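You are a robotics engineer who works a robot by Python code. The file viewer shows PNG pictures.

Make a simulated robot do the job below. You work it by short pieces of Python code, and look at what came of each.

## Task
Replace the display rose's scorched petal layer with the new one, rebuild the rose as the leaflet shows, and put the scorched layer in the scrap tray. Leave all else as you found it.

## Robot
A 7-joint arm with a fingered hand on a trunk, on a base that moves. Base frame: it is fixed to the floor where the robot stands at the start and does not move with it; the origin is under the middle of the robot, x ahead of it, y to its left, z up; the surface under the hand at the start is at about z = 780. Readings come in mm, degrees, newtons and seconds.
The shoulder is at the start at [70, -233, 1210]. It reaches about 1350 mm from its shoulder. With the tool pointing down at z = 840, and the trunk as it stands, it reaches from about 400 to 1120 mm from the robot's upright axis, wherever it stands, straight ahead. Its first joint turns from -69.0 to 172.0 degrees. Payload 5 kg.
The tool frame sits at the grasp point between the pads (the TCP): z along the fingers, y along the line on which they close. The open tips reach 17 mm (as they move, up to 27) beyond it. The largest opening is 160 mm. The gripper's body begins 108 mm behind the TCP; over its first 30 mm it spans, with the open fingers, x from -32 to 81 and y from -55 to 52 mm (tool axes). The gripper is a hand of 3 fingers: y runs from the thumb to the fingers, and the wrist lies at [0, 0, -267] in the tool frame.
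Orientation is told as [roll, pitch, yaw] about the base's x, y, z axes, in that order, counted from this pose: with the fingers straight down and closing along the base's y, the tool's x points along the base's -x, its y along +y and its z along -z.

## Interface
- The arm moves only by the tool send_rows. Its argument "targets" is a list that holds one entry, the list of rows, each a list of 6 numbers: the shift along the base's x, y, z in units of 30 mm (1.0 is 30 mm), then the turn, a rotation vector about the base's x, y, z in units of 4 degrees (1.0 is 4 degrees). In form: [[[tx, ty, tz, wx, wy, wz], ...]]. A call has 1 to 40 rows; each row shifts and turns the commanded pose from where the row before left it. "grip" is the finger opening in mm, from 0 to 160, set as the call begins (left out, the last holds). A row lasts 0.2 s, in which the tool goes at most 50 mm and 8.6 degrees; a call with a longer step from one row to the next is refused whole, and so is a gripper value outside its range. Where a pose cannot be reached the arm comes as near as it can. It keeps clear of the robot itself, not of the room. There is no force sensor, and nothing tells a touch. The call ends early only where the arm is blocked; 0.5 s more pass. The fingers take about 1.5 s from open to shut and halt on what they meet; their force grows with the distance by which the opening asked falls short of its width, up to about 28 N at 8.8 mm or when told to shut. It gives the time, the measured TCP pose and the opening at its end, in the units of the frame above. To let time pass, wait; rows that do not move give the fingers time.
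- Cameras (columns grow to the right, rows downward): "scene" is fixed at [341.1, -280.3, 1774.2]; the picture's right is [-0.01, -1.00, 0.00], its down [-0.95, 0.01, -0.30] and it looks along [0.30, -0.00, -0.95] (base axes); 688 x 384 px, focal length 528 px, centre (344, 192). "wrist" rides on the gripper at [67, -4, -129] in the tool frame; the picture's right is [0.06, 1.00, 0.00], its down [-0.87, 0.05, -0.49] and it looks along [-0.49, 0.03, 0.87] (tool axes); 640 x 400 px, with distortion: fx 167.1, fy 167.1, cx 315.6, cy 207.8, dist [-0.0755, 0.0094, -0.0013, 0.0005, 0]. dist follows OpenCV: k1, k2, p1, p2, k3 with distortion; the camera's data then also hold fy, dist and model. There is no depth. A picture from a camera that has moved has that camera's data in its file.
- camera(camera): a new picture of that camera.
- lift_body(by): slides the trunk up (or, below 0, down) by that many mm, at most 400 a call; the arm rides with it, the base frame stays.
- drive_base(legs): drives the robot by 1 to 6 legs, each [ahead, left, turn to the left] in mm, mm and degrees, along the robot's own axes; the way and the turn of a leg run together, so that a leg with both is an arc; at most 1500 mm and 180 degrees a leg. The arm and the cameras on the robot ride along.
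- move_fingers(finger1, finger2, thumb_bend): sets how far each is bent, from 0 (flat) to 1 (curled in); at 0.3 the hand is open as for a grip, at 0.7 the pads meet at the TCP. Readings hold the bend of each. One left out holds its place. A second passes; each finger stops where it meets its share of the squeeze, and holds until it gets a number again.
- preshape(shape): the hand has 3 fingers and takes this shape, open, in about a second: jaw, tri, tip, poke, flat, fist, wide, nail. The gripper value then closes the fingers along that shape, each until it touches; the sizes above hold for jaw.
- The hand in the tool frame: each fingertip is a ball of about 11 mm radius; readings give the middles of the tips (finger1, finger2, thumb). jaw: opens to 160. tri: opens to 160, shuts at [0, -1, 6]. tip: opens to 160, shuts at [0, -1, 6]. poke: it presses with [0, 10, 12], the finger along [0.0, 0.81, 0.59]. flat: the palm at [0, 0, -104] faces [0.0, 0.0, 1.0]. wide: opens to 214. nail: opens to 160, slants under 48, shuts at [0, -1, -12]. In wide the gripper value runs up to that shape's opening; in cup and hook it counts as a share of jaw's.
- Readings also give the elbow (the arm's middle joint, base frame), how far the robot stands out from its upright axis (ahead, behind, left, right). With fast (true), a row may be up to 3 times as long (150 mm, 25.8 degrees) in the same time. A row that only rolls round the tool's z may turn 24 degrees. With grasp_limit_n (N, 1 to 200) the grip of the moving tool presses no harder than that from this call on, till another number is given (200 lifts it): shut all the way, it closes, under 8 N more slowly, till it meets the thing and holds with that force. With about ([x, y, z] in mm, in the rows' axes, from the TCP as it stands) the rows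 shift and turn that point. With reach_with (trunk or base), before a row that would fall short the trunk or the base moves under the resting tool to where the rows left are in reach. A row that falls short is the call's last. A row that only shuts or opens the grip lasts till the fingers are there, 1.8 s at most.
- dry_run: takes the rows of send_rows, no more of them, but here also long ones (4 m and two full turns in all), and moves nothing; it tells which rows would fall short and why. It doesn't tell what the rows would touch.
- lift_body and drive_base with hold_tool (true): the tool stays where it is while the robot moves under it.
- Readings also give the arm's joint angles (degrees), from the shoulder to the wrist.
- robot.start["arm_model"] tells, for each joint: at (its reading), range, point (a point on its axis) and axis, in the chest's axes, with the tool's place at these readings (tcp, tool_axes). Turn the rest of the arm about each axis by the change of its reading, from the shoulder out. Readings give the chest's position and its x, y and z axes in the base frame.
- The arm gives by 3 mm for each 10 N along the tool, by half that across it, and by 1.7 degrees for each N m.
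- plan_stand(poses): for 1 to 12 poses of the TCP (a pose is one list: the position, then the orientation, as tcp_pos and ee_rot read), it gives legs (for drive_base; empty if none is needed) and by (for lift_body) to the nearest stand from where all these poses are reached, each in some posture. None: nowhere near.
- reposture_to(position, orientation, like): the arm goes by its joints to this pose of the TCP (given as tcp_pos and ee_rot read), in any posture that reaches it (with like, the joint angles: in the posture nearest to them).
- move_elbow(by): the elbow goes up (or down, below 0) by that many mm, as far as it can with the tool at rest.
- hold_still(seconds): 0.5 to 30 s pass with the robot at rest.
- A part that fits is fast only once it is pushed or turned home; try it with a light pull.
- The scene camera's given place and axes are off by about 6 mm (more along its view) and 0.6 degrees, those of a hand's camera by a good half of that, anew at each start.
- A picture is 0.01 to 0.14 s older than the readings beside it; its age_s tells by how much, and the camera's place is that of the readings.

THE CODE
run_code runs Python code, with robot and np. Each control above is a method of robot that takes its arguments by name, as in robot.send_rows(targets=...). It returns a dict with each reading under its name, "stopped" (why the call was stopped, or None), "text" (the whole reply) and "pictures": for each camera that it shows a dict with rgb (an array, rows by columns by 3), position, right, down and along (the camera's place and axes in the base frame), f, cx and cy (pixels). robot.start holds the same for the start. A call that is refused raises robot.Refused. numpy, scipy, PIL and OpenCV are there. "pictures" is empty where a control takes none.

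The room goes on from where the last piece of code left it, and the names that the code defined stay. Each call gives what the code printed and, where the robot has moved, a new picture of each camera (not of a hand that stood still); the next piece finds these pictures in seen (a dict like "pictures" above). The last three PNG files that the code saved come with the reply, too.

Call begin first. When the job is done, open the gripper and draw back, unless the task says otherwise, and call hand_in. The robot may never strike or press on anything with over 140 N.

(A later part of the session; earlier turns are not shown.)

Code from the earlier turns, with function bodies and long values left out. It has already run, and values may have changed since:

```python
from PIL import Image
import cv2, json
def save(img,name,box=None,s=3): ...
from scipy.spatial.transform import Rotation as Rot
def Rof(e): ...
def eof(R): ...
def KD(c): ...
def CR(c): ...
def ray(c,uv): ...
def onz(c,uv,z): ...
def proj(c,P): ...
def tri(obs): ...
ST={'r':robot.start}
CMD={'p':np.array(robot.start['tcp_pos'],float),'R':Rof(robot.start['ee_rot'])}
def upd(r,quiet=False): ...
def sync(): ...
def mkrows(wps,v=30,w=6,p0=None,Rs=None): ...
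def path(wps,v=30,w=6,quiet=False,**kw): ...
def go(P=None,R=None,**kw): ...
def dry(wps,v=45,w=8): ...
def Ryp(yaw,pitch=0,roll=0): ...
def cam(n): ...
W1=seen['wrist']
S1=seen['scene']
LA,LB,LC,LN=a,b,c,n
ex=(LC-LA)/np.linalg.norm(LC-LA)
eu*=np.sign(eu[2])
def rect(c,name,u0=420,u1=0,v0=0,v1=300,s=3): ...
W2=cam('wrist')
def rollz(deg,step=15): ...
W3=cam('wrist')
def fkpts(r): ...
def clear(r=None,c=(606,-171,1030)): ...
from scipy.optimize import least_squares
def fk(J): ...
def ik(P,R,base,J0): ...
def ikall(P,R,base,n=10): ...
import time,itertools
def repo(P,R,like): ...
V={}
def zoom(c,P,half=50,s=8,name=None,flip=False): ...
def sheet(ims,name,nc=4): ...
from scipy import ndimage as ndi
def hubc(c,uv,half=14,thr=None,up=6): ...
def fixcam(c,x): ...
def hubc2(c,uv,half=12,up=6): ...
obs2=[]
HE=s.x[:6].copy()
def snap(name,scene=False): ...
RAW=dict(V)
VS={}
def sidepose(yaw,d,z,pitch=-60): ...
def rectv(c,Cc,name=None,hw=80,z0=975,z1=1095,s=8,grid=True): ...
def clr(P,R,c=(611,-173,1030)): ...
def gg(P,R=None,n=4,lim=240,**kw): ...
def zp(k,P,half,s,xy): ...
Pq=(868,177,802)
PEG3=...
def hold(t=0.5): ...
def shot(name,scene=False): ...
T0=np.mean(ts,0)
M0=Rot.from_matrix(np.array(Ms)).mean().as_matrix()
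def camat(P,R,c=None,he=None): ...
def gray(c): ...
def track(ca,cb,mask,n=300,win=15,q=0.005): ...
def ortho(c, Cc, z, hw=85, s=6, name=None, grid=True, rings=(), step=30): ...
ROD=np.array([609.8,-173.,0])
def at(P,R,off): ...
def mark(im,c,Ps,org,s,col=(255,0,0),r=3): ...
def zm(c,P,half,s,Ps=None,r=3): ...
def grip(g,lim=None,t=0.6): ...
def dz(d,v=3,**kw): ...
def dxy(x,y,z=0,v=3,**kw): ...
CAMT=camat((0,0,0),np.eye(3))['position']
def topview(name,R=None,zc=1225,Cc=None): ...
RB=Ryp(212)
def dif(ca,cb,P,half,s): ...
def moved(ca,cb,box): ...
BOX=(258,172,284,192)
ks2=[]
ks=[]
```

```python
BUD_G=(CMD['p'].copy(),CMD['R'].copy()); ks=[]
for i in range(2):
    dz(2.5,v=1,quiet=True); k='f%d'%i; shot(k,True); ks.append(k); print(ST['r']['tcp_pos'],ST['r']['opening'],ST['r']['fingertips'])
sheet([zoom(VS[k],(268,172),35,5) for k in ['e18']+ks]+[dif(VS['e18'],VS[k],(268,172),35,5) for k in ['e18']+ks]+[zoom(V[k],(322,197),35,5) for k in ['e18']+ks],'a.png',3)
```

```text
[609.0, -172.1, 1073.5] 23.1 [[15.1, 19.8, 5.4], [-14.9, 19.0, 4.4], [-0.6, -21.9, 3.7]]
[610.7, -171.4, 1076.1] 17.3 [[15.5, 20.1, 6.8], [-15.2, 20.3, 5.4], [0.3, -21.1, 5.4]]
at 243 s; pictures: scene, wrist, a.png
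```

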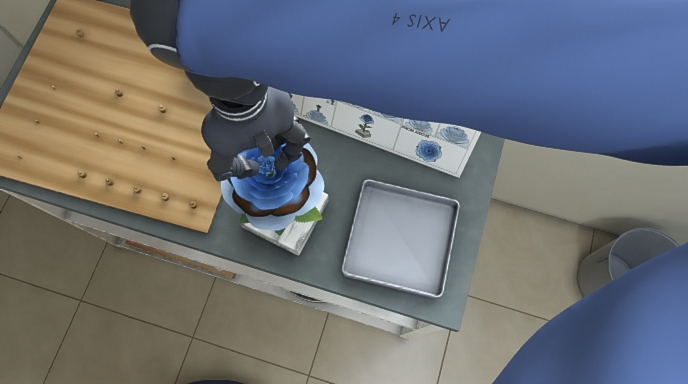

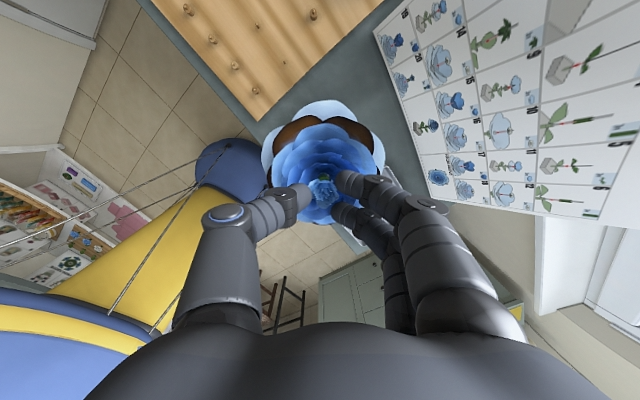

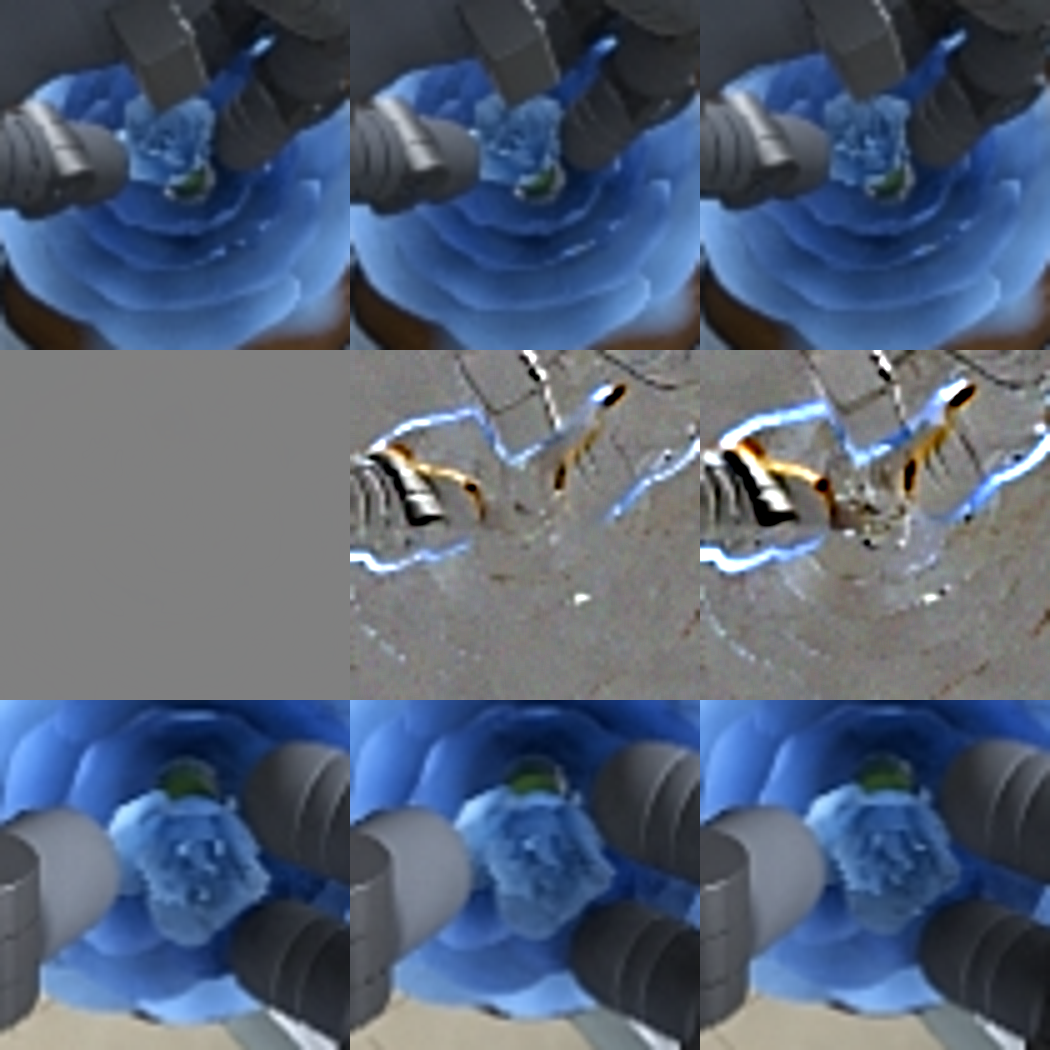

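```python
grip(40); dz(-2.0,v=1); shot('g0',True); ks=['g0']
yv=CMD['R'][:,1]; P00=CMD['p'].copy()
for d in [6,9,11,13,15,17]:
    go(P00+yv*d,None,v=1.5,quiet=True); k='g%d'%d; shot(k,True); ks.append(k)
    r=ST['r']; th=np.array(r['tcp_pos'])+Rof(r['ee_rot'])@np.array(r['fingertips'][2]); m=moved(VS['g0'],VS[k],(262,158,274,172))
    print(d,'thumb r',np.linalg.norm((th-ROD)[:2]).round(1),'z',th[2].round(1),m,moved(VS['g0'],VS[k],(262,175,284,192)))
    if m>9: break
sheet([zoom(VS[k],(266,168),25,5) for k in ks[1:]]+[dif(VS['g0'],VS[k],(266,168),25,5) for k in ks[1:]]+[zoom(V[k],(312,197),25,5) for k in ks[1:]],'a.png',len(ks)-1)
```

```text
grip 40 -> 39.2 [0.6, 0.6, 0.6] [[14.4, 30.8, 6.5], [-14.6, 29.7, 6.3], [0.4, -32.4, 5.4]] [610.7, -171.4, 1076.1] [-0.2, 0.0, -148.3]
t 245.7 tcp [609.3, -170.7, 1075.3] rot [-0.2, 0.0, -148.3] open 39.2 stop None J [121.0, 47.1, -126.2, 126.8, -68.0, 9.1, -137.1]
6 thumb r 27.7 z 1070.1 3.51 1.07
9 thumb r 24.5 z 1069.0 3.71 1.37
11 thumb r 22.6 z 1068.7 6.61 1.9
13 thumb r 21.6 z 1069.5 6.35 5.76
15 thumb r 19.5 z 1071.1 13.13 3.95
at 253 s; pictures: scene, wrist, a.png
```

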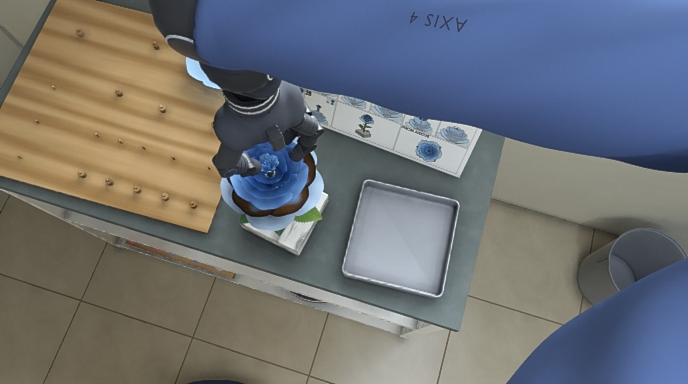

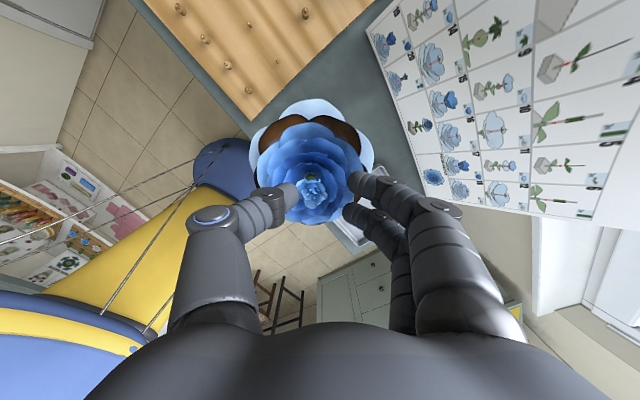

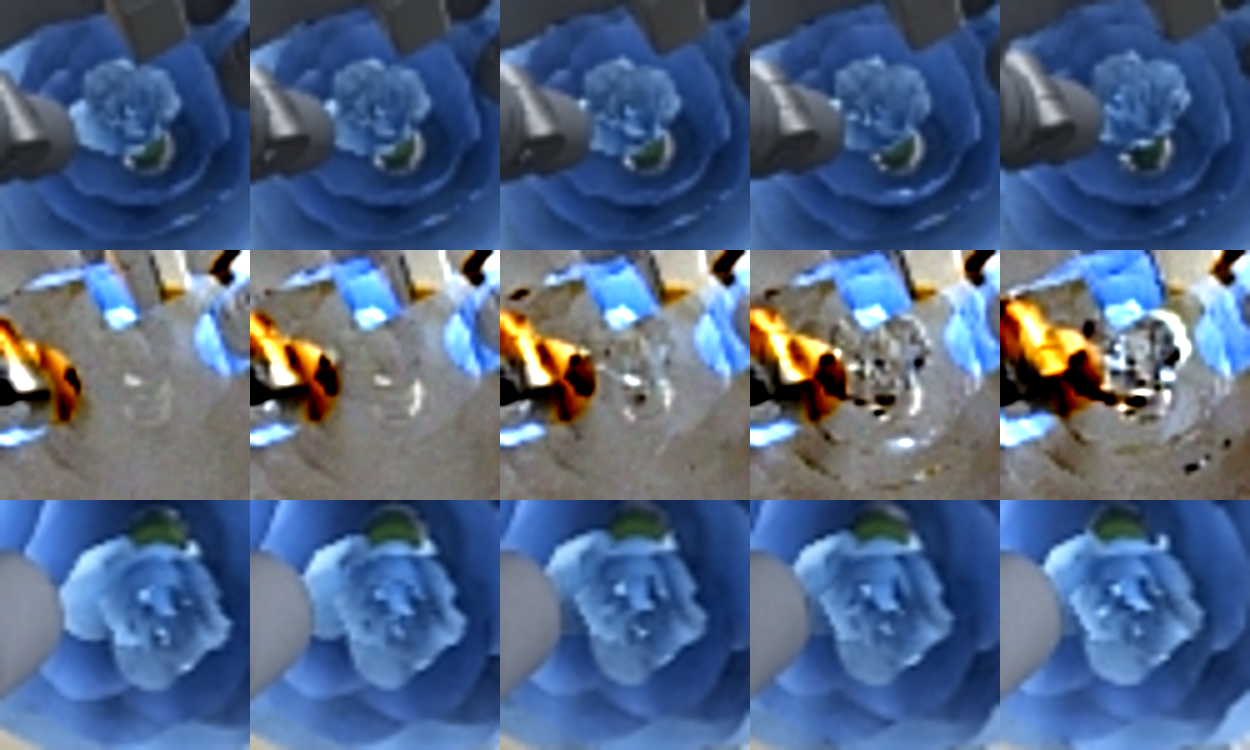

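```python
go(at(ROD+[0,0,1076],RB,(0,1.0,0)),None,v=2); grip(21,2)
go(at(ROD+[0,0,1072.5],RB,(0,1.0,0)),None,v=1); shot('i0',True)
grip(0,2,1.0); shot('i1',True)
BUD_G=(CMD['p'].copy(),CMD['R'].copy())
dz(3,v=1); shot('i2',True); print(ST['r']['opening'],ST['r']['fingertips'])
ks=['i0','i1','i2']
sheet([zoom(VS[k],(266,168),30,6) for k in ks]+[dif(VS[a],VS[b],(266,168),30,6) for a,b in [('g0','i0'),('i0','i1'),('i1','i2')]]+[zoom(V[k],(322,197),30,6) for k in ks],'a.png',3)
```

```text
t 254.9 tcp [609.9, -172.2, 1076.3] rot [-0.2, 0.0, -148.3] open 37.3 stop None J [121.5, 47.1, -126.7, 126.7, -67.7, 9.3, -137.2]
grip 21 -> 22.8 [0.65, 0.65, 0.64] [[16.2, 20.9, 5.7], [-15.1, 21.0, 6.0], [0.0, -21.8, 4.1]] [610.1, -172.2, 1076.2] [-0.2, 0.0, -148.3]
t 257.8 tcp [610.0, -171.6, 1073.4] rot [-0.2, -0.1, -148.3] open 22.8 stop None J [121.2, 47.1, -126.8, 126.8, -67.6, 8.9, -137.2]
grip 0 -> 19.8 [0.65, 0.65, 0.65] [[15.7, 20.2, 5.8], [-15.2, 19.5, 7.4], [-0.2, -20.3, 4.5]] [610.0, -171.7, 1073.4] [-0.2, -0.1, -148.3]
t 261.6 tcp [610.2, -171.1, 1073.8] rot [-0.2, 0.0, -148.3] open 19.4 stop None J [121.3, 47.1, -126.6, 126.8, -67.8, 9.2, -137.2]
19.4 [[15.7, 20.2, 5.8], [-14.8, 19.3, 6.4], [0.7, -20.4, 3.5]]
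at 262 s; pictures: scene, wrist, a.png
```

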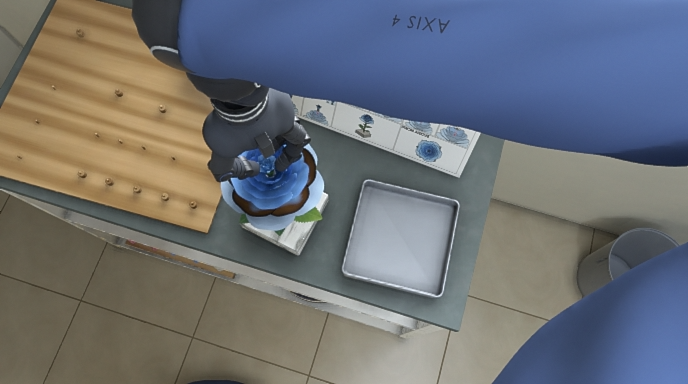

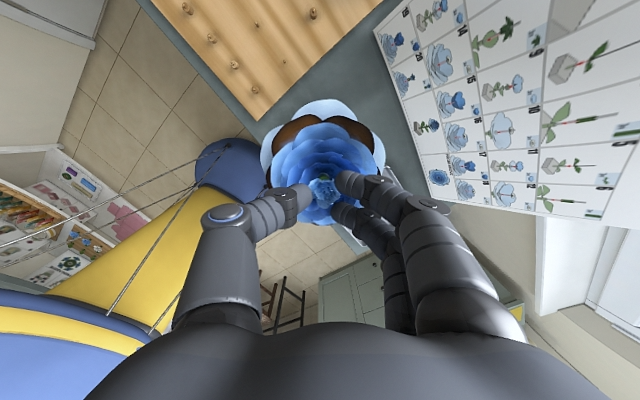

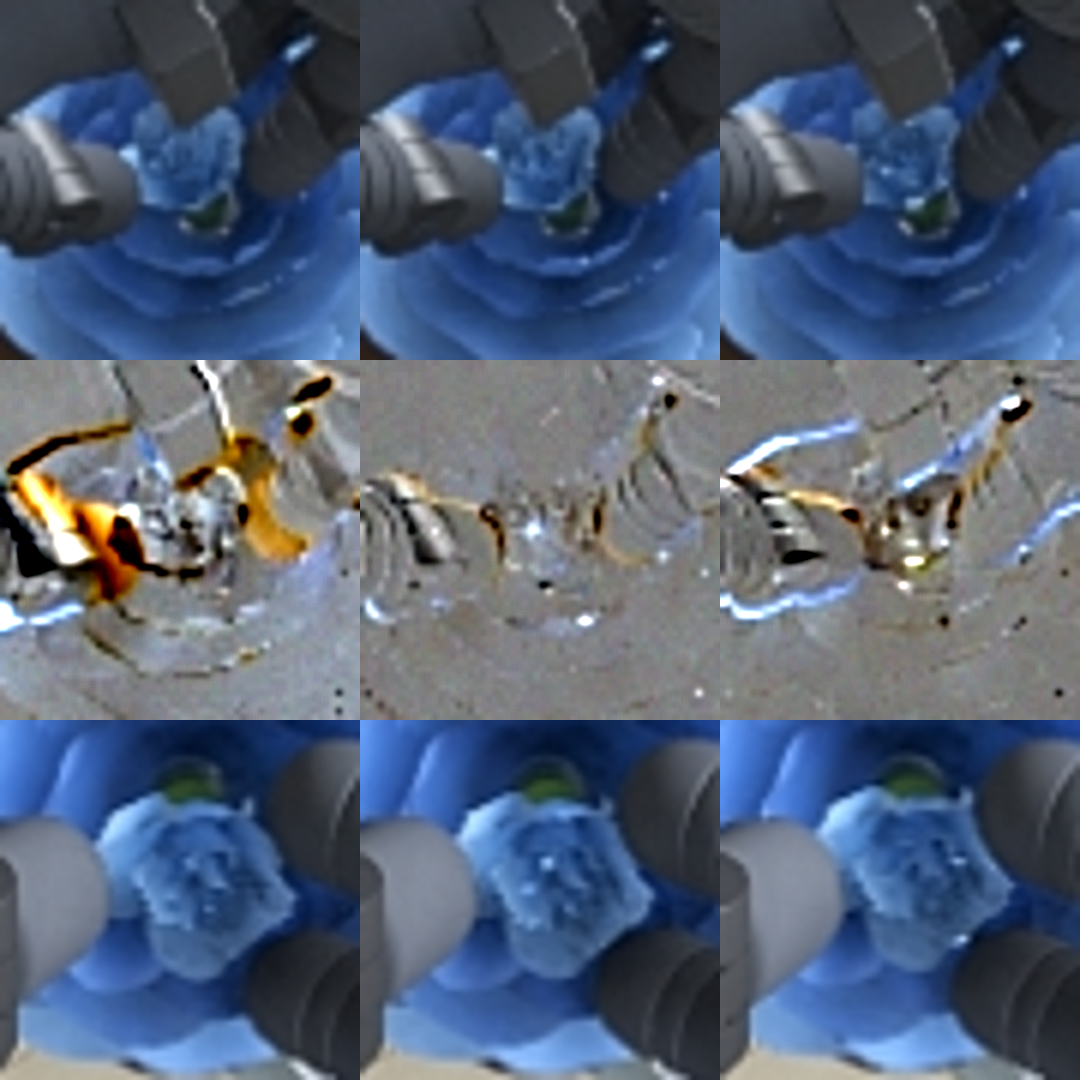

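```python
ks=['i2']
for i in (3,4):
    dz(3,v=1,quiet=True); k='i%d'%i; shot(k,True); ks.append(k); print(ST['r']['tcp_pos'],ST['r']['opening'],ST['r']['fingertips'])
sheet([zoom(VS[k],(266,168),30,6) for k in ks]+[dif(VS['i1'],VS[b],(266,168),30,6) for b in ks]+[zoom(V[k],(322,197),30,6) for k in ks],'a.png',3)
```

```text
[609.0, -172.7, 1078.3] 7.0 [[15.6, 14.3, 7.1], [-14.5, 10.9, 7.0], [0.1, -17.2, 5.0]]
[611.0, -171.2, 1080.2] 6.4 [[15.0, 12.7, 6.0], [-15.3, 11.2, 6.3], [0.3, -14.9, 3.9]]
at 266 s; pictures: scene, wrist, a.png
```

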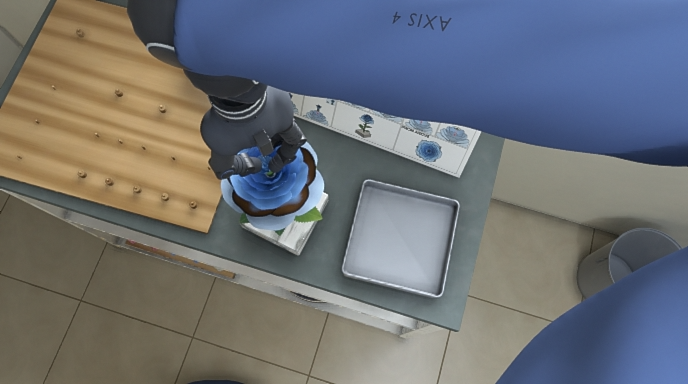

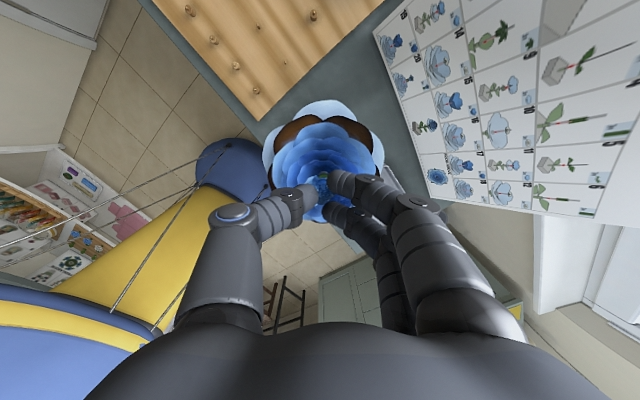

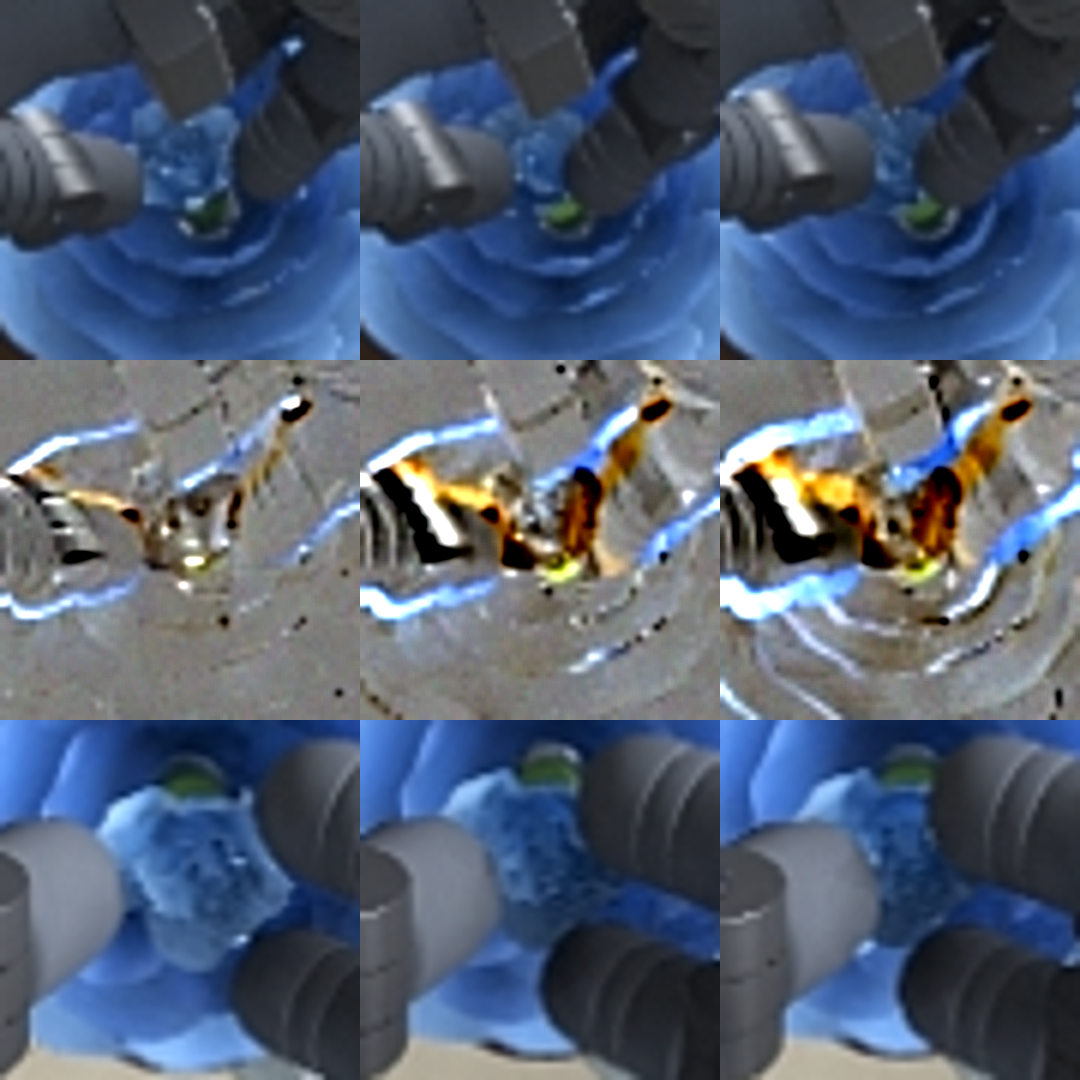

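```python
grip(40,200); dz(20,v=5); grip(160)
go(ROD+[0,0,1110],Ryp(180),w=8)
topview('top2')
ortho(V['top2'],ROD,1052,48,9,'a.png',rings=(14,28,39))
ortho(V['top2'],ROD,1026,90,6,'b.png',rings=(63,80))
```

```text
grip 40 -> 39.9 [0.6, 0.6, 0.6] [[15.4, 30.9, 5.6], [-15.2, 30.3, 6.6], [-0.4, -32.3, 4.8]] [611.0, -171.1, 1080.1] [-0.2, -0.1, -148.3]
t 270.9 tcp [609.7, -171.3, 1100.8] rot [-0.2, 0.0, -148.3] open 39.9 stop None J [123.3, 47.5, -125.3, 127.1, -69.5, 11.7, -137.1]
grip 160 -> 159.2 [0.3, 0.3, 0.3] [[15.0, 91.2, 5.9], [-15.1, 91.1, 6.2], [0.3, -91.7, 4.9]] [609.8, -171.4, 1100.5] [-0.2, -0.1, -148.3]
t 274.1 tcp [610.1, -172.3, 1109.8] rot [0.0, -0.2, 179.7] open 159.2 stop None J [123.2, 47.8, -124.1, 126.9, -70.7, 12.4, -105.1]
t 275.2 tcp [546.1, -179.9, 1093.9] rot [0.0, 0.0, 179.9] open 159.2 stop None J [123.4, 51.4, -124.4, 135.4, -70.8, 8.8, -100.7]
  ERR [0.53 2.47 0.83]
at 276 s; pictures: scene, wrist, a.png, b.png
```

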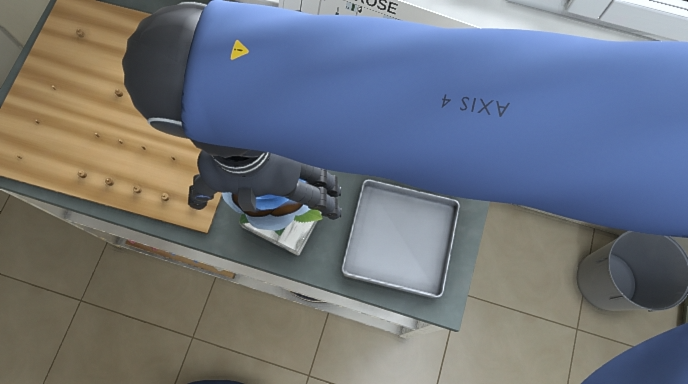

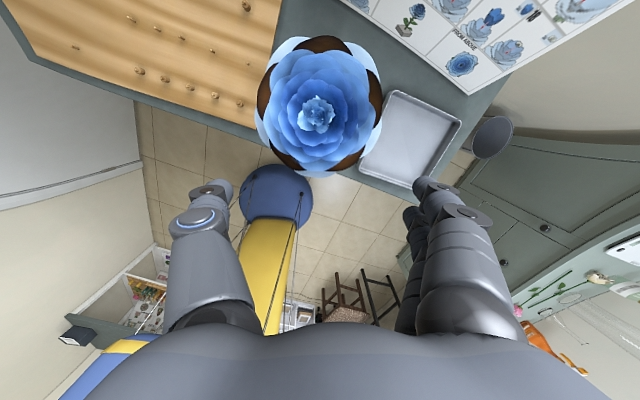

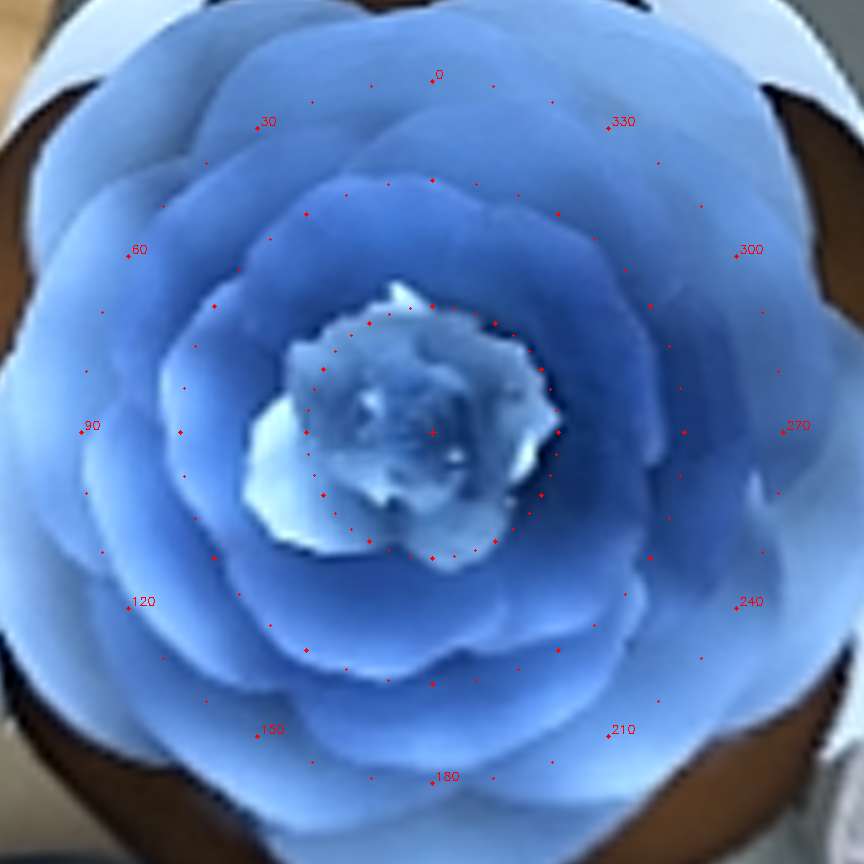

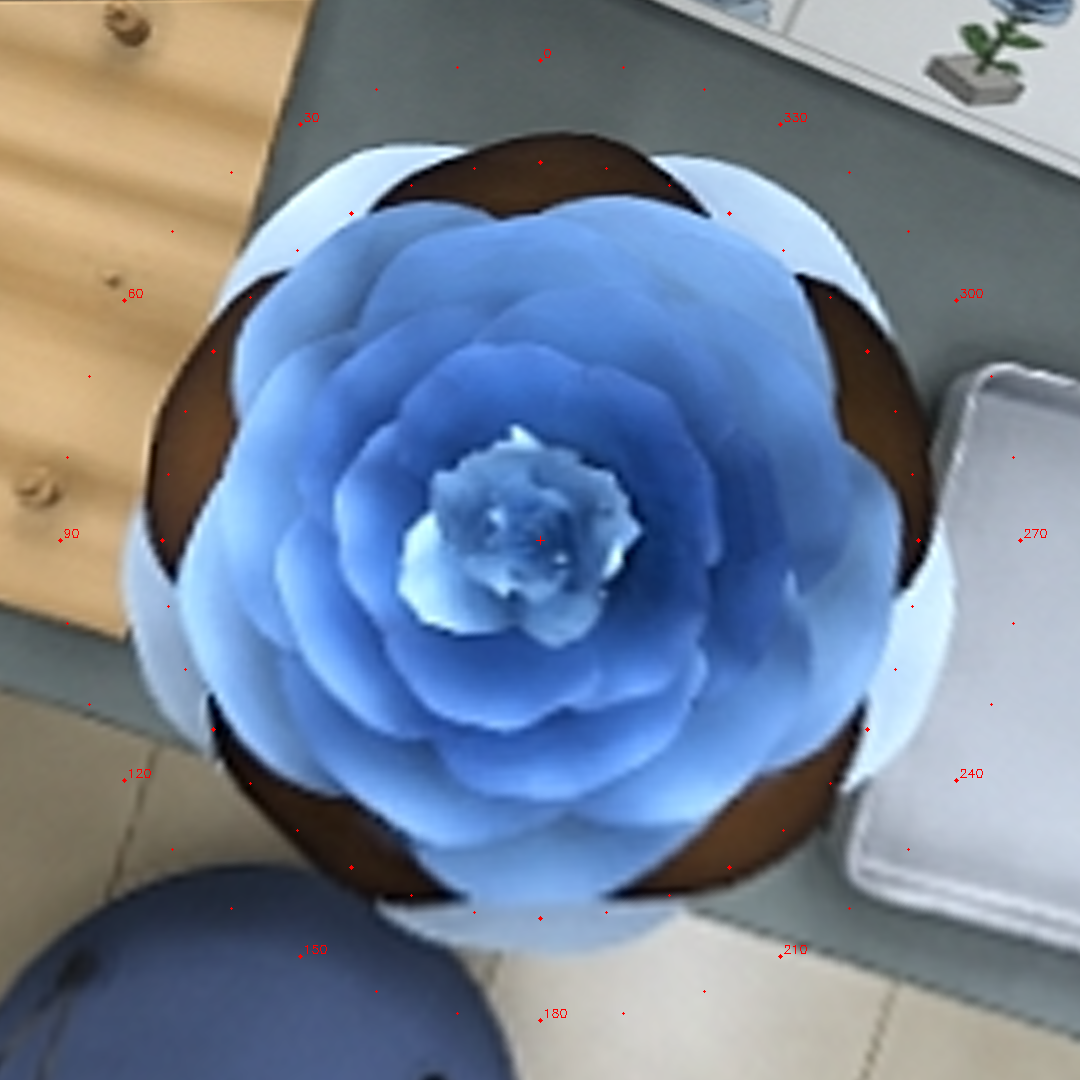

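```python
RG=Ryp(197)
go((620,-150,1130),RG); go((800,100,1130))
gg((867.7,176.9,900),None,2,grip=130)
go((867.7,176.9,860),v=8); shot('pin_hi',True)
go((867.7,176.9,848.5),v=4); shot('pin_lo',True)
for k in ['pin_hi','pin_lo']: print(V[k]['tcp'],V[k]['position']-V[k]['R']@CAMT)
sheet([zm(V[k],PEG3,20,14,[PEG3,PEG3+[0,0,9]]) for k in ['pin_hi','pin_lo']],'a.png',2)
```

```text
t 276.9 tcp [621.9, -148.4, 1132.3] rot [-0.1, 0.0, -163.0] open 159.2 stop None J [124.0, 45.3, -122.4, 125.8, -70.8, 14.5, -120.8]
  ERR [1.9 1.6 2.3]
t 279.6 tcp [801.1, 99.6, 1129.7] rot [0.0, -0.2, -163.0] open 159.2 stop None J [115.0, 15.3, -117.4, 93.6, -68.3, 22.7, -120.2]
  ERR [0.3 2.5 0.2]
t 282.5 tcp [868.0, 179.4, 900.2] rot [-0.1, -0.2, -163.0] open 126.1 stop None J [97.7, 2.7, -124.0, 72.7, -59.6, 16.8, -124.8]
[424, 403, 462, 449, 440]
t 283.9 tcp [869.5, 178.6, 860.5] rot [-0.1, -0.1, -163.0] open 126.1 stop None J [94.9, 2.0, -125.1, 70.5, -58.0, 15.6, -125.5]
  ERR [1.8 1.7 0.5]
t 285.5 tcp [867.7, 177.7, 848.3] rot [-0.1, -0.1, -163.2] open 126.1 stop None J [94.1, 1.8, -125.4, 69.9, -57.5, 15.2, -125.7]
[869.5 178.8 860.8] [869.05 179.85 860.72]
[869.2 178.8 847.8] [867.74 179.55 848.91]
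at 286 s; pictures: scene, wrist, a.png
```

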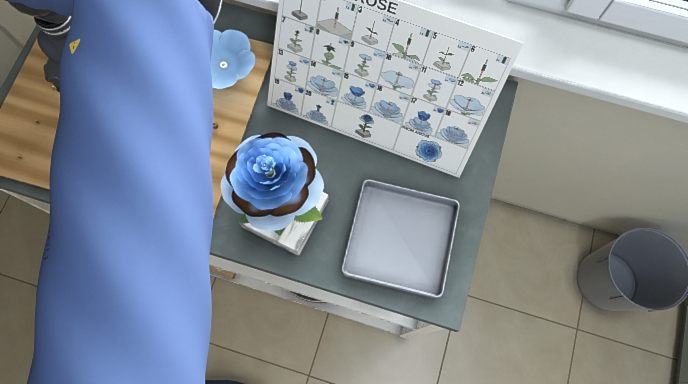

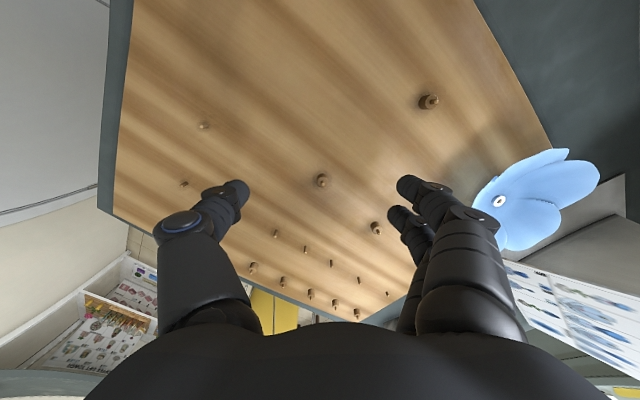

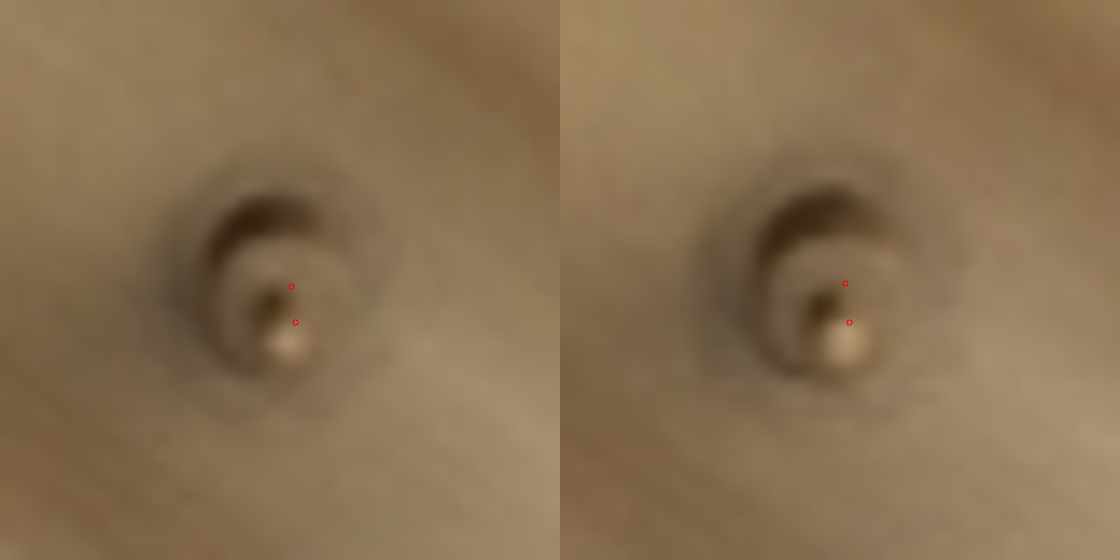

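```python
from scipy.sparse import lil_matrix
HANDM=np.ones((400,640),np.uint8)
cv2.fillPoly(HANDM,[np.array([(70,400),(150,325),(160,215),(185,170),(300,165),(420,160),(500,200),(535,335),(590,400)])],0)
def nominal(k,he=None):
    c=RAW[k]; R=CR(c).T@M0   # tool rotation from the camera's axes
    R=Rot.from_matrix(np.array([R,c['R']])).mean().as_matrix()
    P=((c['position']-R@T0)+c['tcp'])/2
    return P,R
LU,LV=np.meshgrid(np.arange(425,-10,-1.),np.arange(305,-10,-1.))
LP=LA+LU[...,None]*ex+LV[...,None]*eu
def lortho(c,mask=HANDM):
    P=LP.reshape(-1,3); Q=(P-c['position'])@CR(c).T
    uv=proj(c,P).reshape(*LU.shape,2).astype(np.float32)
    ok=((Q[:,2]>20)&(np.hypot(Q[:,0],Q[:,1])<2.6*Q[:,2])).reshape(LU.shape)
    g=cv2.remap(gray(c),uv[...,0],uv[...,1],cv2.INTER_CUBIC)
    m=cv2.remap(mask,uv[...,0],uv[...,1],cv2.INTER_NEAREST)*ok
    J=np.stack([np.gradient(uv,axis=0),np.gradient(uv,axis=1)],-1); res=np.linalg.svd(J,compute_uv=False)[...,1]
    return g,m,res
def norm(g,sg):
    g=ndi.gaussian_filter(g.astype(np.float32),sg); g=np.log(g+10); return g-ndi.gaussian_filter(g,7)
SC=cam('scene')
for k in ['r5','h_jaw_0']: pass
gT,mT,rT=lortho(VS['h_nail_100'] if False else S1,np.ones((384,688),np.uint8))
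Sfree=[c for c in [VS[k] for k in VS]]
V['W1']=fixcam(W1,HE);V['W2']=fixcam(W2,HE);V['W3']=fixcam(W3,HE)
views=[k for k in RAW if not k.startswith(('h_','u','d','e','f','g','i','bud_1','bud_2','bud_3','bud_4','bud_g'))]+['h_jaw_100','d0','g15']
OR={k:lortho(V[k]) for k in views}
for k in views:
    g,m,res=OR[k]; print(k,int((m*(res>0.3)).sum()/1000),end='; ')
sheet([Image.fromarray(OR[k][0]*OR[k][1]).convert('RGB').resize((218,158)) for k in views],'a.png',7)
```

```text
b0 70; b1 34; b2 27; c0 9; c1 3; c2 6; c3 10; c4 13; c5 1; c6 46; c7 0; c8 0; c9 0; c10 21; r0 20; r1 8; r2 76; r3 56; r4 46; r5 47; s90 19; s130 0; s50 74; p0 29; p1 43; p2 21; p3 0; w0 30; w1 33; w2 1; t0 4; t1 4; t2 4; t3 4; t4 4; t5 4; top0 29; bud_h 75; bud_5 74; top1 52; top2 36; pin_hi 0; pin_lo 0; h_jaw_100 0; d0 92; g15 90;
at 286 s; pictures: a.png
```

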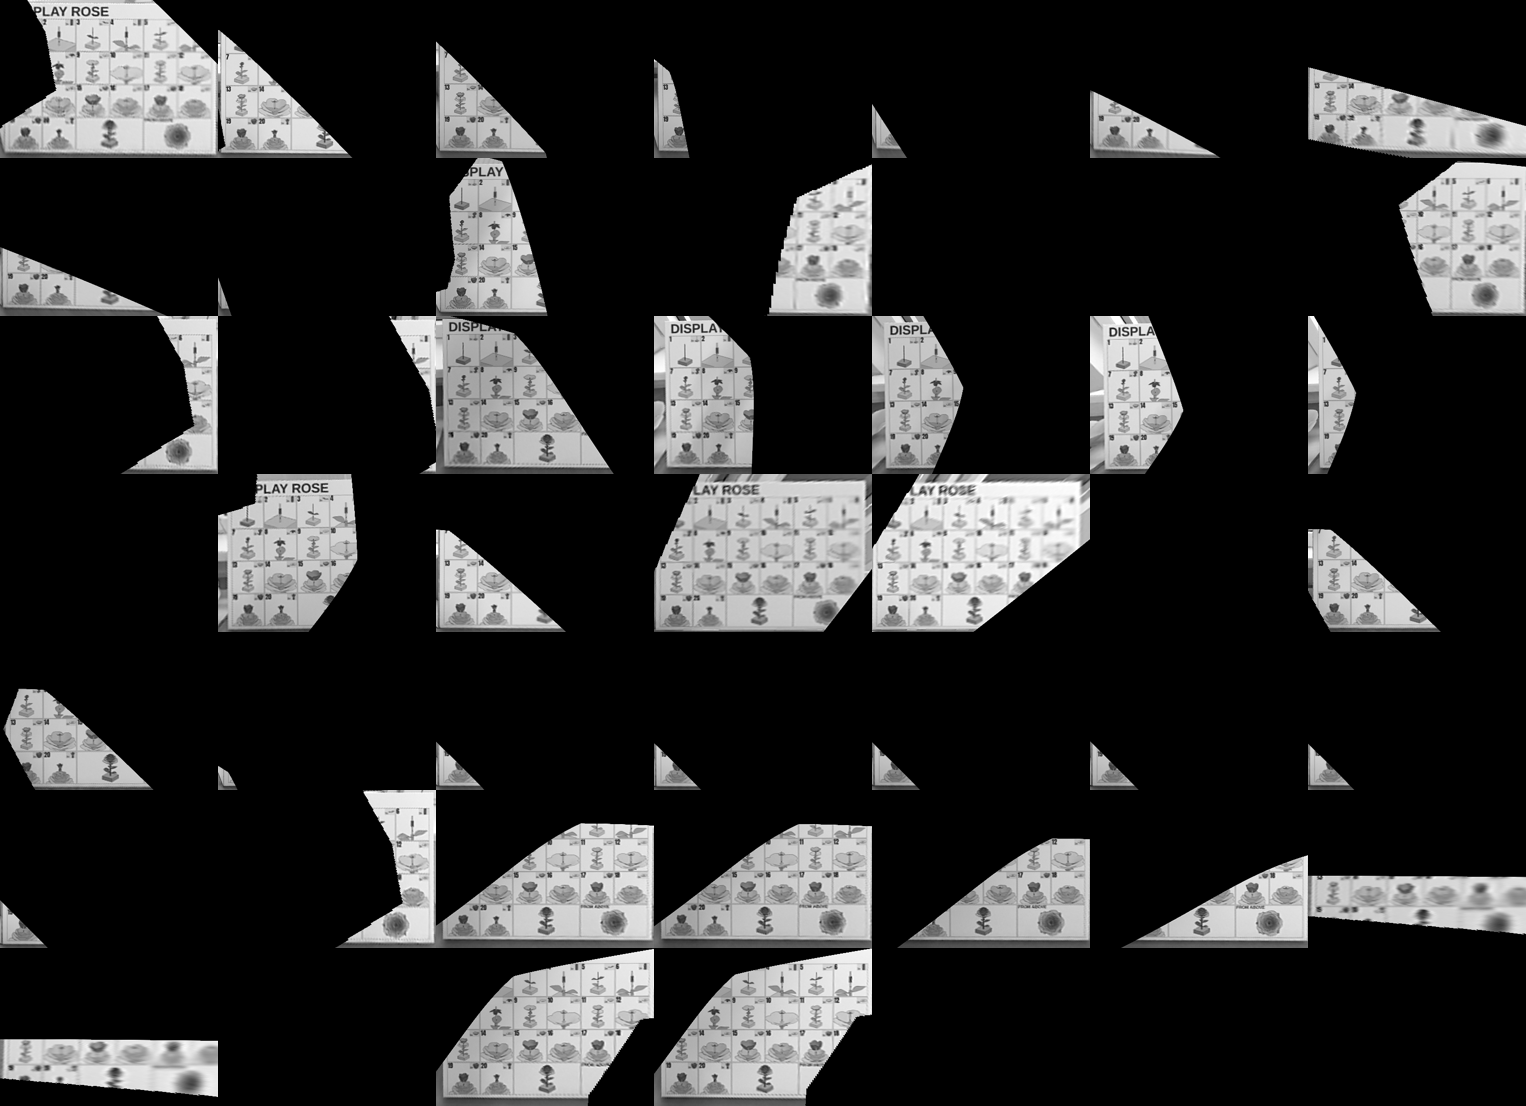

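```python
SREF=VS['pin_lo']
gT,mT,rT=lortho(SREF,np.ones((384,688),np.uint8)); nT=norm(gT,1.3)
mm=ndi.binary_erosion(mT>0,iterations=16); mm[:,:18]=0;mm[:,-22:]=0;mm[-22:]=0;mm[:28]=0
FP=cv2.goodFeaturesToTrack(nT,90,0.03,20,mask=mm.astype(np.uint8),blockSize=15)[:,0].astype(int); print(len(FP))
def match(nA,nB,mB,q,h=14,sr=12,thr=0.8):
    x,y=q; H,Wd=nA.shape
    if y-h<0 or x-h<0 or y+h>=H or x+h>=Wd: return None
    B=np.pad(nB,sr)[y-h:y+h+1+2*sr,x-h:x+h+1+2*sr]
    s=cv2.matchTemplate(B,nA[y-h:y+h+1,x-h:x+h+1],cv2.TM_CCOEFF_NORMED)
    j,i=np.unravel_index(s.argmax(),s.shape)
    if s.max()<thr or min(i,j)==0 or max(i,j)==2*sr: return None
    M=np.pad(mB,sr)[y-h+j:y+h+1+j,x-h+i:x+h+1+i]
    if not M.all(): return None
    Hs=np.array([[s[j,i+1]-2*s[j,i]+s[j,i-1],(s[j+1,i+1]+s[j-1,i-1]-s[j+1,i-1]-s[j-1,i+1])/4],[0,s[j+1,i]-2*s[j,i]+s[j-1,i]]]);Hs[1,0]=Hs[0,1]
    d=-np.linalg.solve(Hs,[(s[j,i+1]-s[j,i-1])/2,(s[j+1,i]-s[j-1,i])/2])
    if np.abs(d).max()>1: return None
    return np.array([x+i-sr+d[0],y+j-sr+d[1]])
def L3(q): return LA+(425-q[0])*ex+(305-q[1])*eu
OBS=[]
for k in views:
    g,m,res=OR[k]; nB=norm(g,1.3); m2=(m>0)&(res>0.3)
    for i,q in enumerate(FP):
        a=match(nT,nB,m2,q)
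        if a is not None: OBS.append((k,i,proj(V[k],L3(a))[0]))
X0=[L3(q) for q in FP]; nL=len(X0)
SOBS=[(i,proj(SREF,L3(q))[0]) for i,q in enumerate(FP)]
# hub of the new layer, pedestal top of the peg
X0+= [np.array([925.5,-37.6,806.2]),PEG3.copy(),PEG3+[0,0,9]]
for k,q in obs2: OBS.append((k,nL,q))
q,ev=hubc2(SREF if False else S1,(223.5,64.5),6); SOBS.append((nL,q))
oldV=dict(V)
for k,xy in [('p0',(250,230)),('p1',(247,218)),('p2',(223,220)),('p3',(243,195)),('b1',(235,245))]: OBS.append((k,nL+1,zp(k,Pq,30,8,xy)[1]))
for k,xy in [('pin_hi',(283,306)),('pin_lo',(836-560,305))]: OBS.append((k,nL+1,zp(k,PEG3,20,14,xy)[1]))
from collections import Counter
cnt=Counter(o[0] for o in OBS); print(cnt)
```

```text
88
Counter({'d0': 62, 'g15': 60, 'bud_h': 49, 'bud_5': 48, 's50': 43, 'r2': 42, 'b0': 39, 'c6': 27, 'top1': 25, 'p1': 23, 'r3': 22, 'b1': 21, 'p0': 18, 'w0': 16, 'w1': 16, 'b2': 15, 'top0': 14, 'top2': 14, 'c10': 9, 'r0': 7, 'p2': 7, 'c4': 6, 'c3': 5, 'r4': 5, 'c0': 3, 'c2': 2, 'r1': 2, 's90': 2, 'r5': 1, 't0': 1, 't1': 1, 't2': 1, 't3': 1, 't4': 1, 't5': 1, 'c1': 1, 'c5': 1, 'c7': 1, 'c8': 1, 'c9': 1, 'p3': 1, 'pin_hi': 1, 'pin_lo': 1})
at 286 s; pictures: none, as the robot has not moved
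```

```python
vk=sorted(cnt); NOM={k:nominal(k) for k in vk}
byv={k:([o[1] for o in OBS if o[0]==k],np.array([o[2] for o in OBS if o[0]==k])) for k in vk}
X0=np.array(X0[:nL+2]); nX=len(X0)
si=[o[0] for o in SOBS]; sq=np.array([o[1] for o in SOBS])
def unpack(x): return x[:6],x[6:12],x[12:12+6*len(vk)].reshape(-1,6),X0+x[12+6*len(vk):].reshape(-1,3)
def pose(k,d): P,R=NOM[k]; return P+d[:3],cv2.Rodrigues(np.radians(d[3:]))[0]@R
def fba(x):
    he,se,D,X=unpack(x); out=[]
    for k,d in zip(vk,D):
        ii,q=byv[k]; e=(proj(camat(*pose(k,d),he=he),X[ii])-q).ravel()/0.3
        out.append(e/(1+(e/2)**2)**.25)
    e=(proj(fixcam(SREF,se),X[si])-sq).ravel()/0.2; out.append(e)
    out+=[(D/[.55,.55,.55,.08,.08,.08]).ravel(),he/[4,4,4,.4,.4,.4],se/[6,6,10,.6,.6,.6]]
    return np.concatenate(out)
x0=np.r_[HE,np.zeros(6+6*len(vk)+3*nX)]
m=len(fba(x0)); Sp=lil_matrix((m,len(x0)),dtype=int); r0=0; xo=12+6*len(vk)
for j,k in enumerate(vk):
    for i in byv[k][0]:
        Sp[r0:r0+2,:6]=1;Sp[r0:r0+2,12+6*j:18+6*j]=1;Sp[r0:r0+2,xo+3*i:xo+3*i+3]=1;r0+=2
for i in si: Sp[r0:r0+2,6:12]=1;Sp[r0:r0+2,xo+3*i:xo+3*i+3]=1;r0+=2
nobs=r0
for j in range(6*len(vk)): Sp[r0,12+j]=1;r0+=1
for j in range(12): Sp[r0,j]=1;r0+=1
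from scipy.optimize._numdiff import approx_derivative
x=x0.copy();t0=time.time()
for it in range(8):
    J=approx_derivative(fba,x,method='2-point',abs_step=1e-4,sparsity=Sp).toarray(); F=fba(x)
    A=J.T@J+1e-6*np.eye(len(x)); x=x-np.linalg.solve(A,J.T@F)
he,se,D,X=unpack(x); F=fba(x); sd=np.sqrt(np.diag(np.linalg.inv(A)))
print('he',he,sd[:6]);print('se',se,sd[6:12]);print('rms px',np.median(abs(F[:nobs]))*.3*1.48,'D',D.std(0));print(X[nL:],time.time()-t0)
for k,d in zip(vk,D): print(k,cnt[k],d)
```

```text
he [-4.65  3.66 -1.79  0.25  0.36 -0.07] [0.2  0.31 0.38 0.04 0.04 0.05]
se [-3.08 -4.83 -5.49  0.37 -0.38  0.22] [1.87 1.99 1.21 0.11 0.1  0.06]
rms px 0.17485492500042882 D [0.34 0.35 0.42 0.05 0.03 0.04]
[[925.46 -37.74 807.76]
 [866.71 176.77 800.26]] 3.6210811138153076
b0 39 [-0.39  0.34 -0.   -0.03  0.07 -0.02]
b1 21 [-1.24  0.1   1.06 -0.09  0.08 -0.07]
b2 15 [-0.11 -0.01 -0.52  0.05 -0.02  0.01]
bud_5 48 [-0.17 -0.16 -0.14 -0.01  0.03  0.01]
bud_h 49 [-0.47 -0.29  0.16 -0.04  0.02 -0.06]
c0 3 [ 0.29  0.24  0.41  0.   -0.01  0.01]
c1 1 [-0.02  0.25  0.03  0.01  0.    0.  ]
c10 9 [ 0.21  0.    0.58 -0.1   0.01  0.06]
c2 2 [ 0.7   0.07 -0.24  0.01 -0.03  0.02]
c3 5 [-0.24  0.29  0.52 -0.03 -0.   -0.02]
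c4 6 [-0.3   0.23 -0.08  0.02  0.01 -0.04]
c5 1 [-0.5  -0.37 -0.15 -0.01  0.02 -0.02]
c6 27 [ 0.36  0.03  0.38 -0.04  0.02 -0.  ]
c7 1 [-0.05 -0.34  0.26 -0.02 -0.   -0.  ]
c8 1 [ 0.05 -0.34  0.34 -0.02 -0.   -0.  ]
c9 1 [-0.01 -0.45  0.21 -0.02 -0.   -0.  ]
d0 62 [-0.14  0.3  -0.59  0.07  0.06  0.05]
g15 60 [ 0.2   0.66 -0.53  0.07  0.07  0.12]
p0 18 [ 0.28 -0.34 -0.82  0.12  0.02 -0.02]
p1 23 [-0.02 -0.54 -0.5   0.02 -0.04  0.03]
p2 7 [ 0.48  0.37 -0.73  0.01 -0.02  0.09]
p3 1 [ 0.62  0.08  0.84 -0.    0.01  0.  ]
pin_hi 1 [ 0.29  0.3  -0.14  0.01 -0.01  0.  ]
pin_lo 1 [ 0.08  0.3  -0.08  0.01 -0.   -0.  ]
r0 7 [ 0.18  0.15 -0.05  0.02 -0.02  0.02]
r1 2 [ 0.21 -0.01  0.24 -0.03 -0.03  0.03]
r2 42 [ 0.15  0.08 -0.04  0.08  0.02  0.01]
r3 22 [-0.21  0.08 -0.27 -0.01  0.02  0.02]
r4 5 [ 0.   -0.01 -0.   -0.01 -0.01  0.01]
r5 1 [ 0.62 -1.14 -0.68 -0.11  0.   -0.11]
s50 43 [-0.48  1.05  0.27  0.08 -0.02  0.1 ]
s90 2 [-0.   -0.1  -0.09 -0.01  0.01 -0.01]
t0 1 [ 0.12  0.11 -0.16  0.02 -0.    0.01]
t1 1 [-0.24 -0.48  0.73 -0.1   0.01 -0.02]
t2 1 [-0.02  0.02 -0.04  0.01 -0.   -0.  ]
t3 1 [ 0.04  0.    0.01 -0.   -0.    0.  ]
t4 1 [-0.13  0.12 -0.22  0.03  0.   -0.02]
t5 1 [-0.05 -0.32  0.5  -0.07  0.01 -0.  ]
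top0 14 [-0.13  0.23 -0.3   0.05  0.01 -0.01]
top1 25 [-0.07 -0.25 -0.15 -0.   -0.01 -0.03]
top2 14 [ 0.11 -0.32  0.37 -0.06 -0.04 -0.03]
w0 16 [ 0.06  0.02 -0.47  0.06  0.01  0.01]
w1 16 [-0.09 -0.    0.05  0.01 -0.02 -0.02]
at 286 s; pictures: none, as the robot has not moved
```

```python
HE=he.copy();SE=se.copy();LX=X[:nL].copy();NEWH=X[nL].copy();PEG3=X[nL+1].copy()
CAMT=camat((0,0,0),np.eye(3))['position']
def setpose(k,P,R):
    c=camat(P,R,RAW[k]); V[k]=c; return c
for k in RAW: setpose(k,*nominal(k))
for k,d in zip(vk,D): setpose(k,*pose(k,d))
def fixs(c):
    if c.get('fixed'): return c
    d=fixcam(c,SE); d['fixed']=True; return d
for k in VS: VS[k]=fixs(VS[k])
def solvepose(k,Xs,qs,sig=0.25,extra=None):
    P,R=nominal(k)
    def ps(d): return P+d[:3],cv2.Rodrigues(np.radians(d[3:]))[0]@R
    def f(d):
        e=(proj(camat(*ps(d)),Xs)-qs).ravel()/sig
        return np.r_[e/(1+(e/2)**2)**.25,d/[.6,.6,.6,.07,.07,.07]]
    s=least_squares(f,np.zeros(6)); setpose(k,*ps(s.x))
    return s.x,np.sqrt(np.diag(np.linalg.inv(s.jac.T@s.jac)))[:3],np.median(abs(s.fun[:-6]))*sig*1.48
def locleaf(k,verbose=True):
    g,m,res=lortho(V[k]); nB=norm(g,1.3); m2=(m>0)&(res>0.3); ii=[];qs=[]
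    for i,q in enumerate(FP):
        a=match(nT,nB,m2,q)
        if a is not None: ii.append(i);qs.append(proj(V[k],L3(a))[0])
    if len(ii)<4: print(k,'no leaflet');return V[k]
    d,sd,rms=solvepose(k,LX[ii],np.array(qs))
    if verbose: print(k,'n',len(ii),'tcp',V[k]['tcp'],'rot',eof(V[k]['R']),'sd',sd,'rms',round(rms,2))
    return V[k]
def snap(name,scene=False):
    c0=cam('wrist'); c0['tcp']=np.array(ST['r']['tcp_pos'],float); c0['R']=Rof(ST['r']['ee_rot']); c0['r']=ST['r']; c0['cmd']=CMD['p'].copy(); c0['Rcmd']=CMD['R'].copy(); RAW[name]=c0
    setpose(name,*nominal(name))
    if scene: VS[name]=fixs(cam('scene'))
    return V[name]
ims=[rectv(V[k],ROD,None,25,880,1000,6) for k in ['r5','r4','s90','s130','s50']]
sheet(ims,'a.png',5)
sheet([zm(V[k] if k in V else VS[k[2:]],ROD+[0,0,1010],12,16,[ROD+[0,0,z] for z in (1000,1005,1010,1015)]) for k in ['r1','r2','bud_h','d0','S_r1','S_pin_lo']],'b.png',3)
```

```text
cam [ 614.33 -436.38  999.56] right [1.   0.02 0.  ]
cam [ 614.37 -431.93 1071.24] right [1.   0.02 0.  ]
cam [ 616.48 -361.42 1079.39] right [1.   0.04 0.  ]
cam [ 736.33 -311.53 1077.74] right [0.74 0.67 0.  ]
cam [ 489.9  -323.12 1077.9 ] right [ 0.78 -0.62  0.  ]
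at 286 s; pictures: a.png, b.png
```

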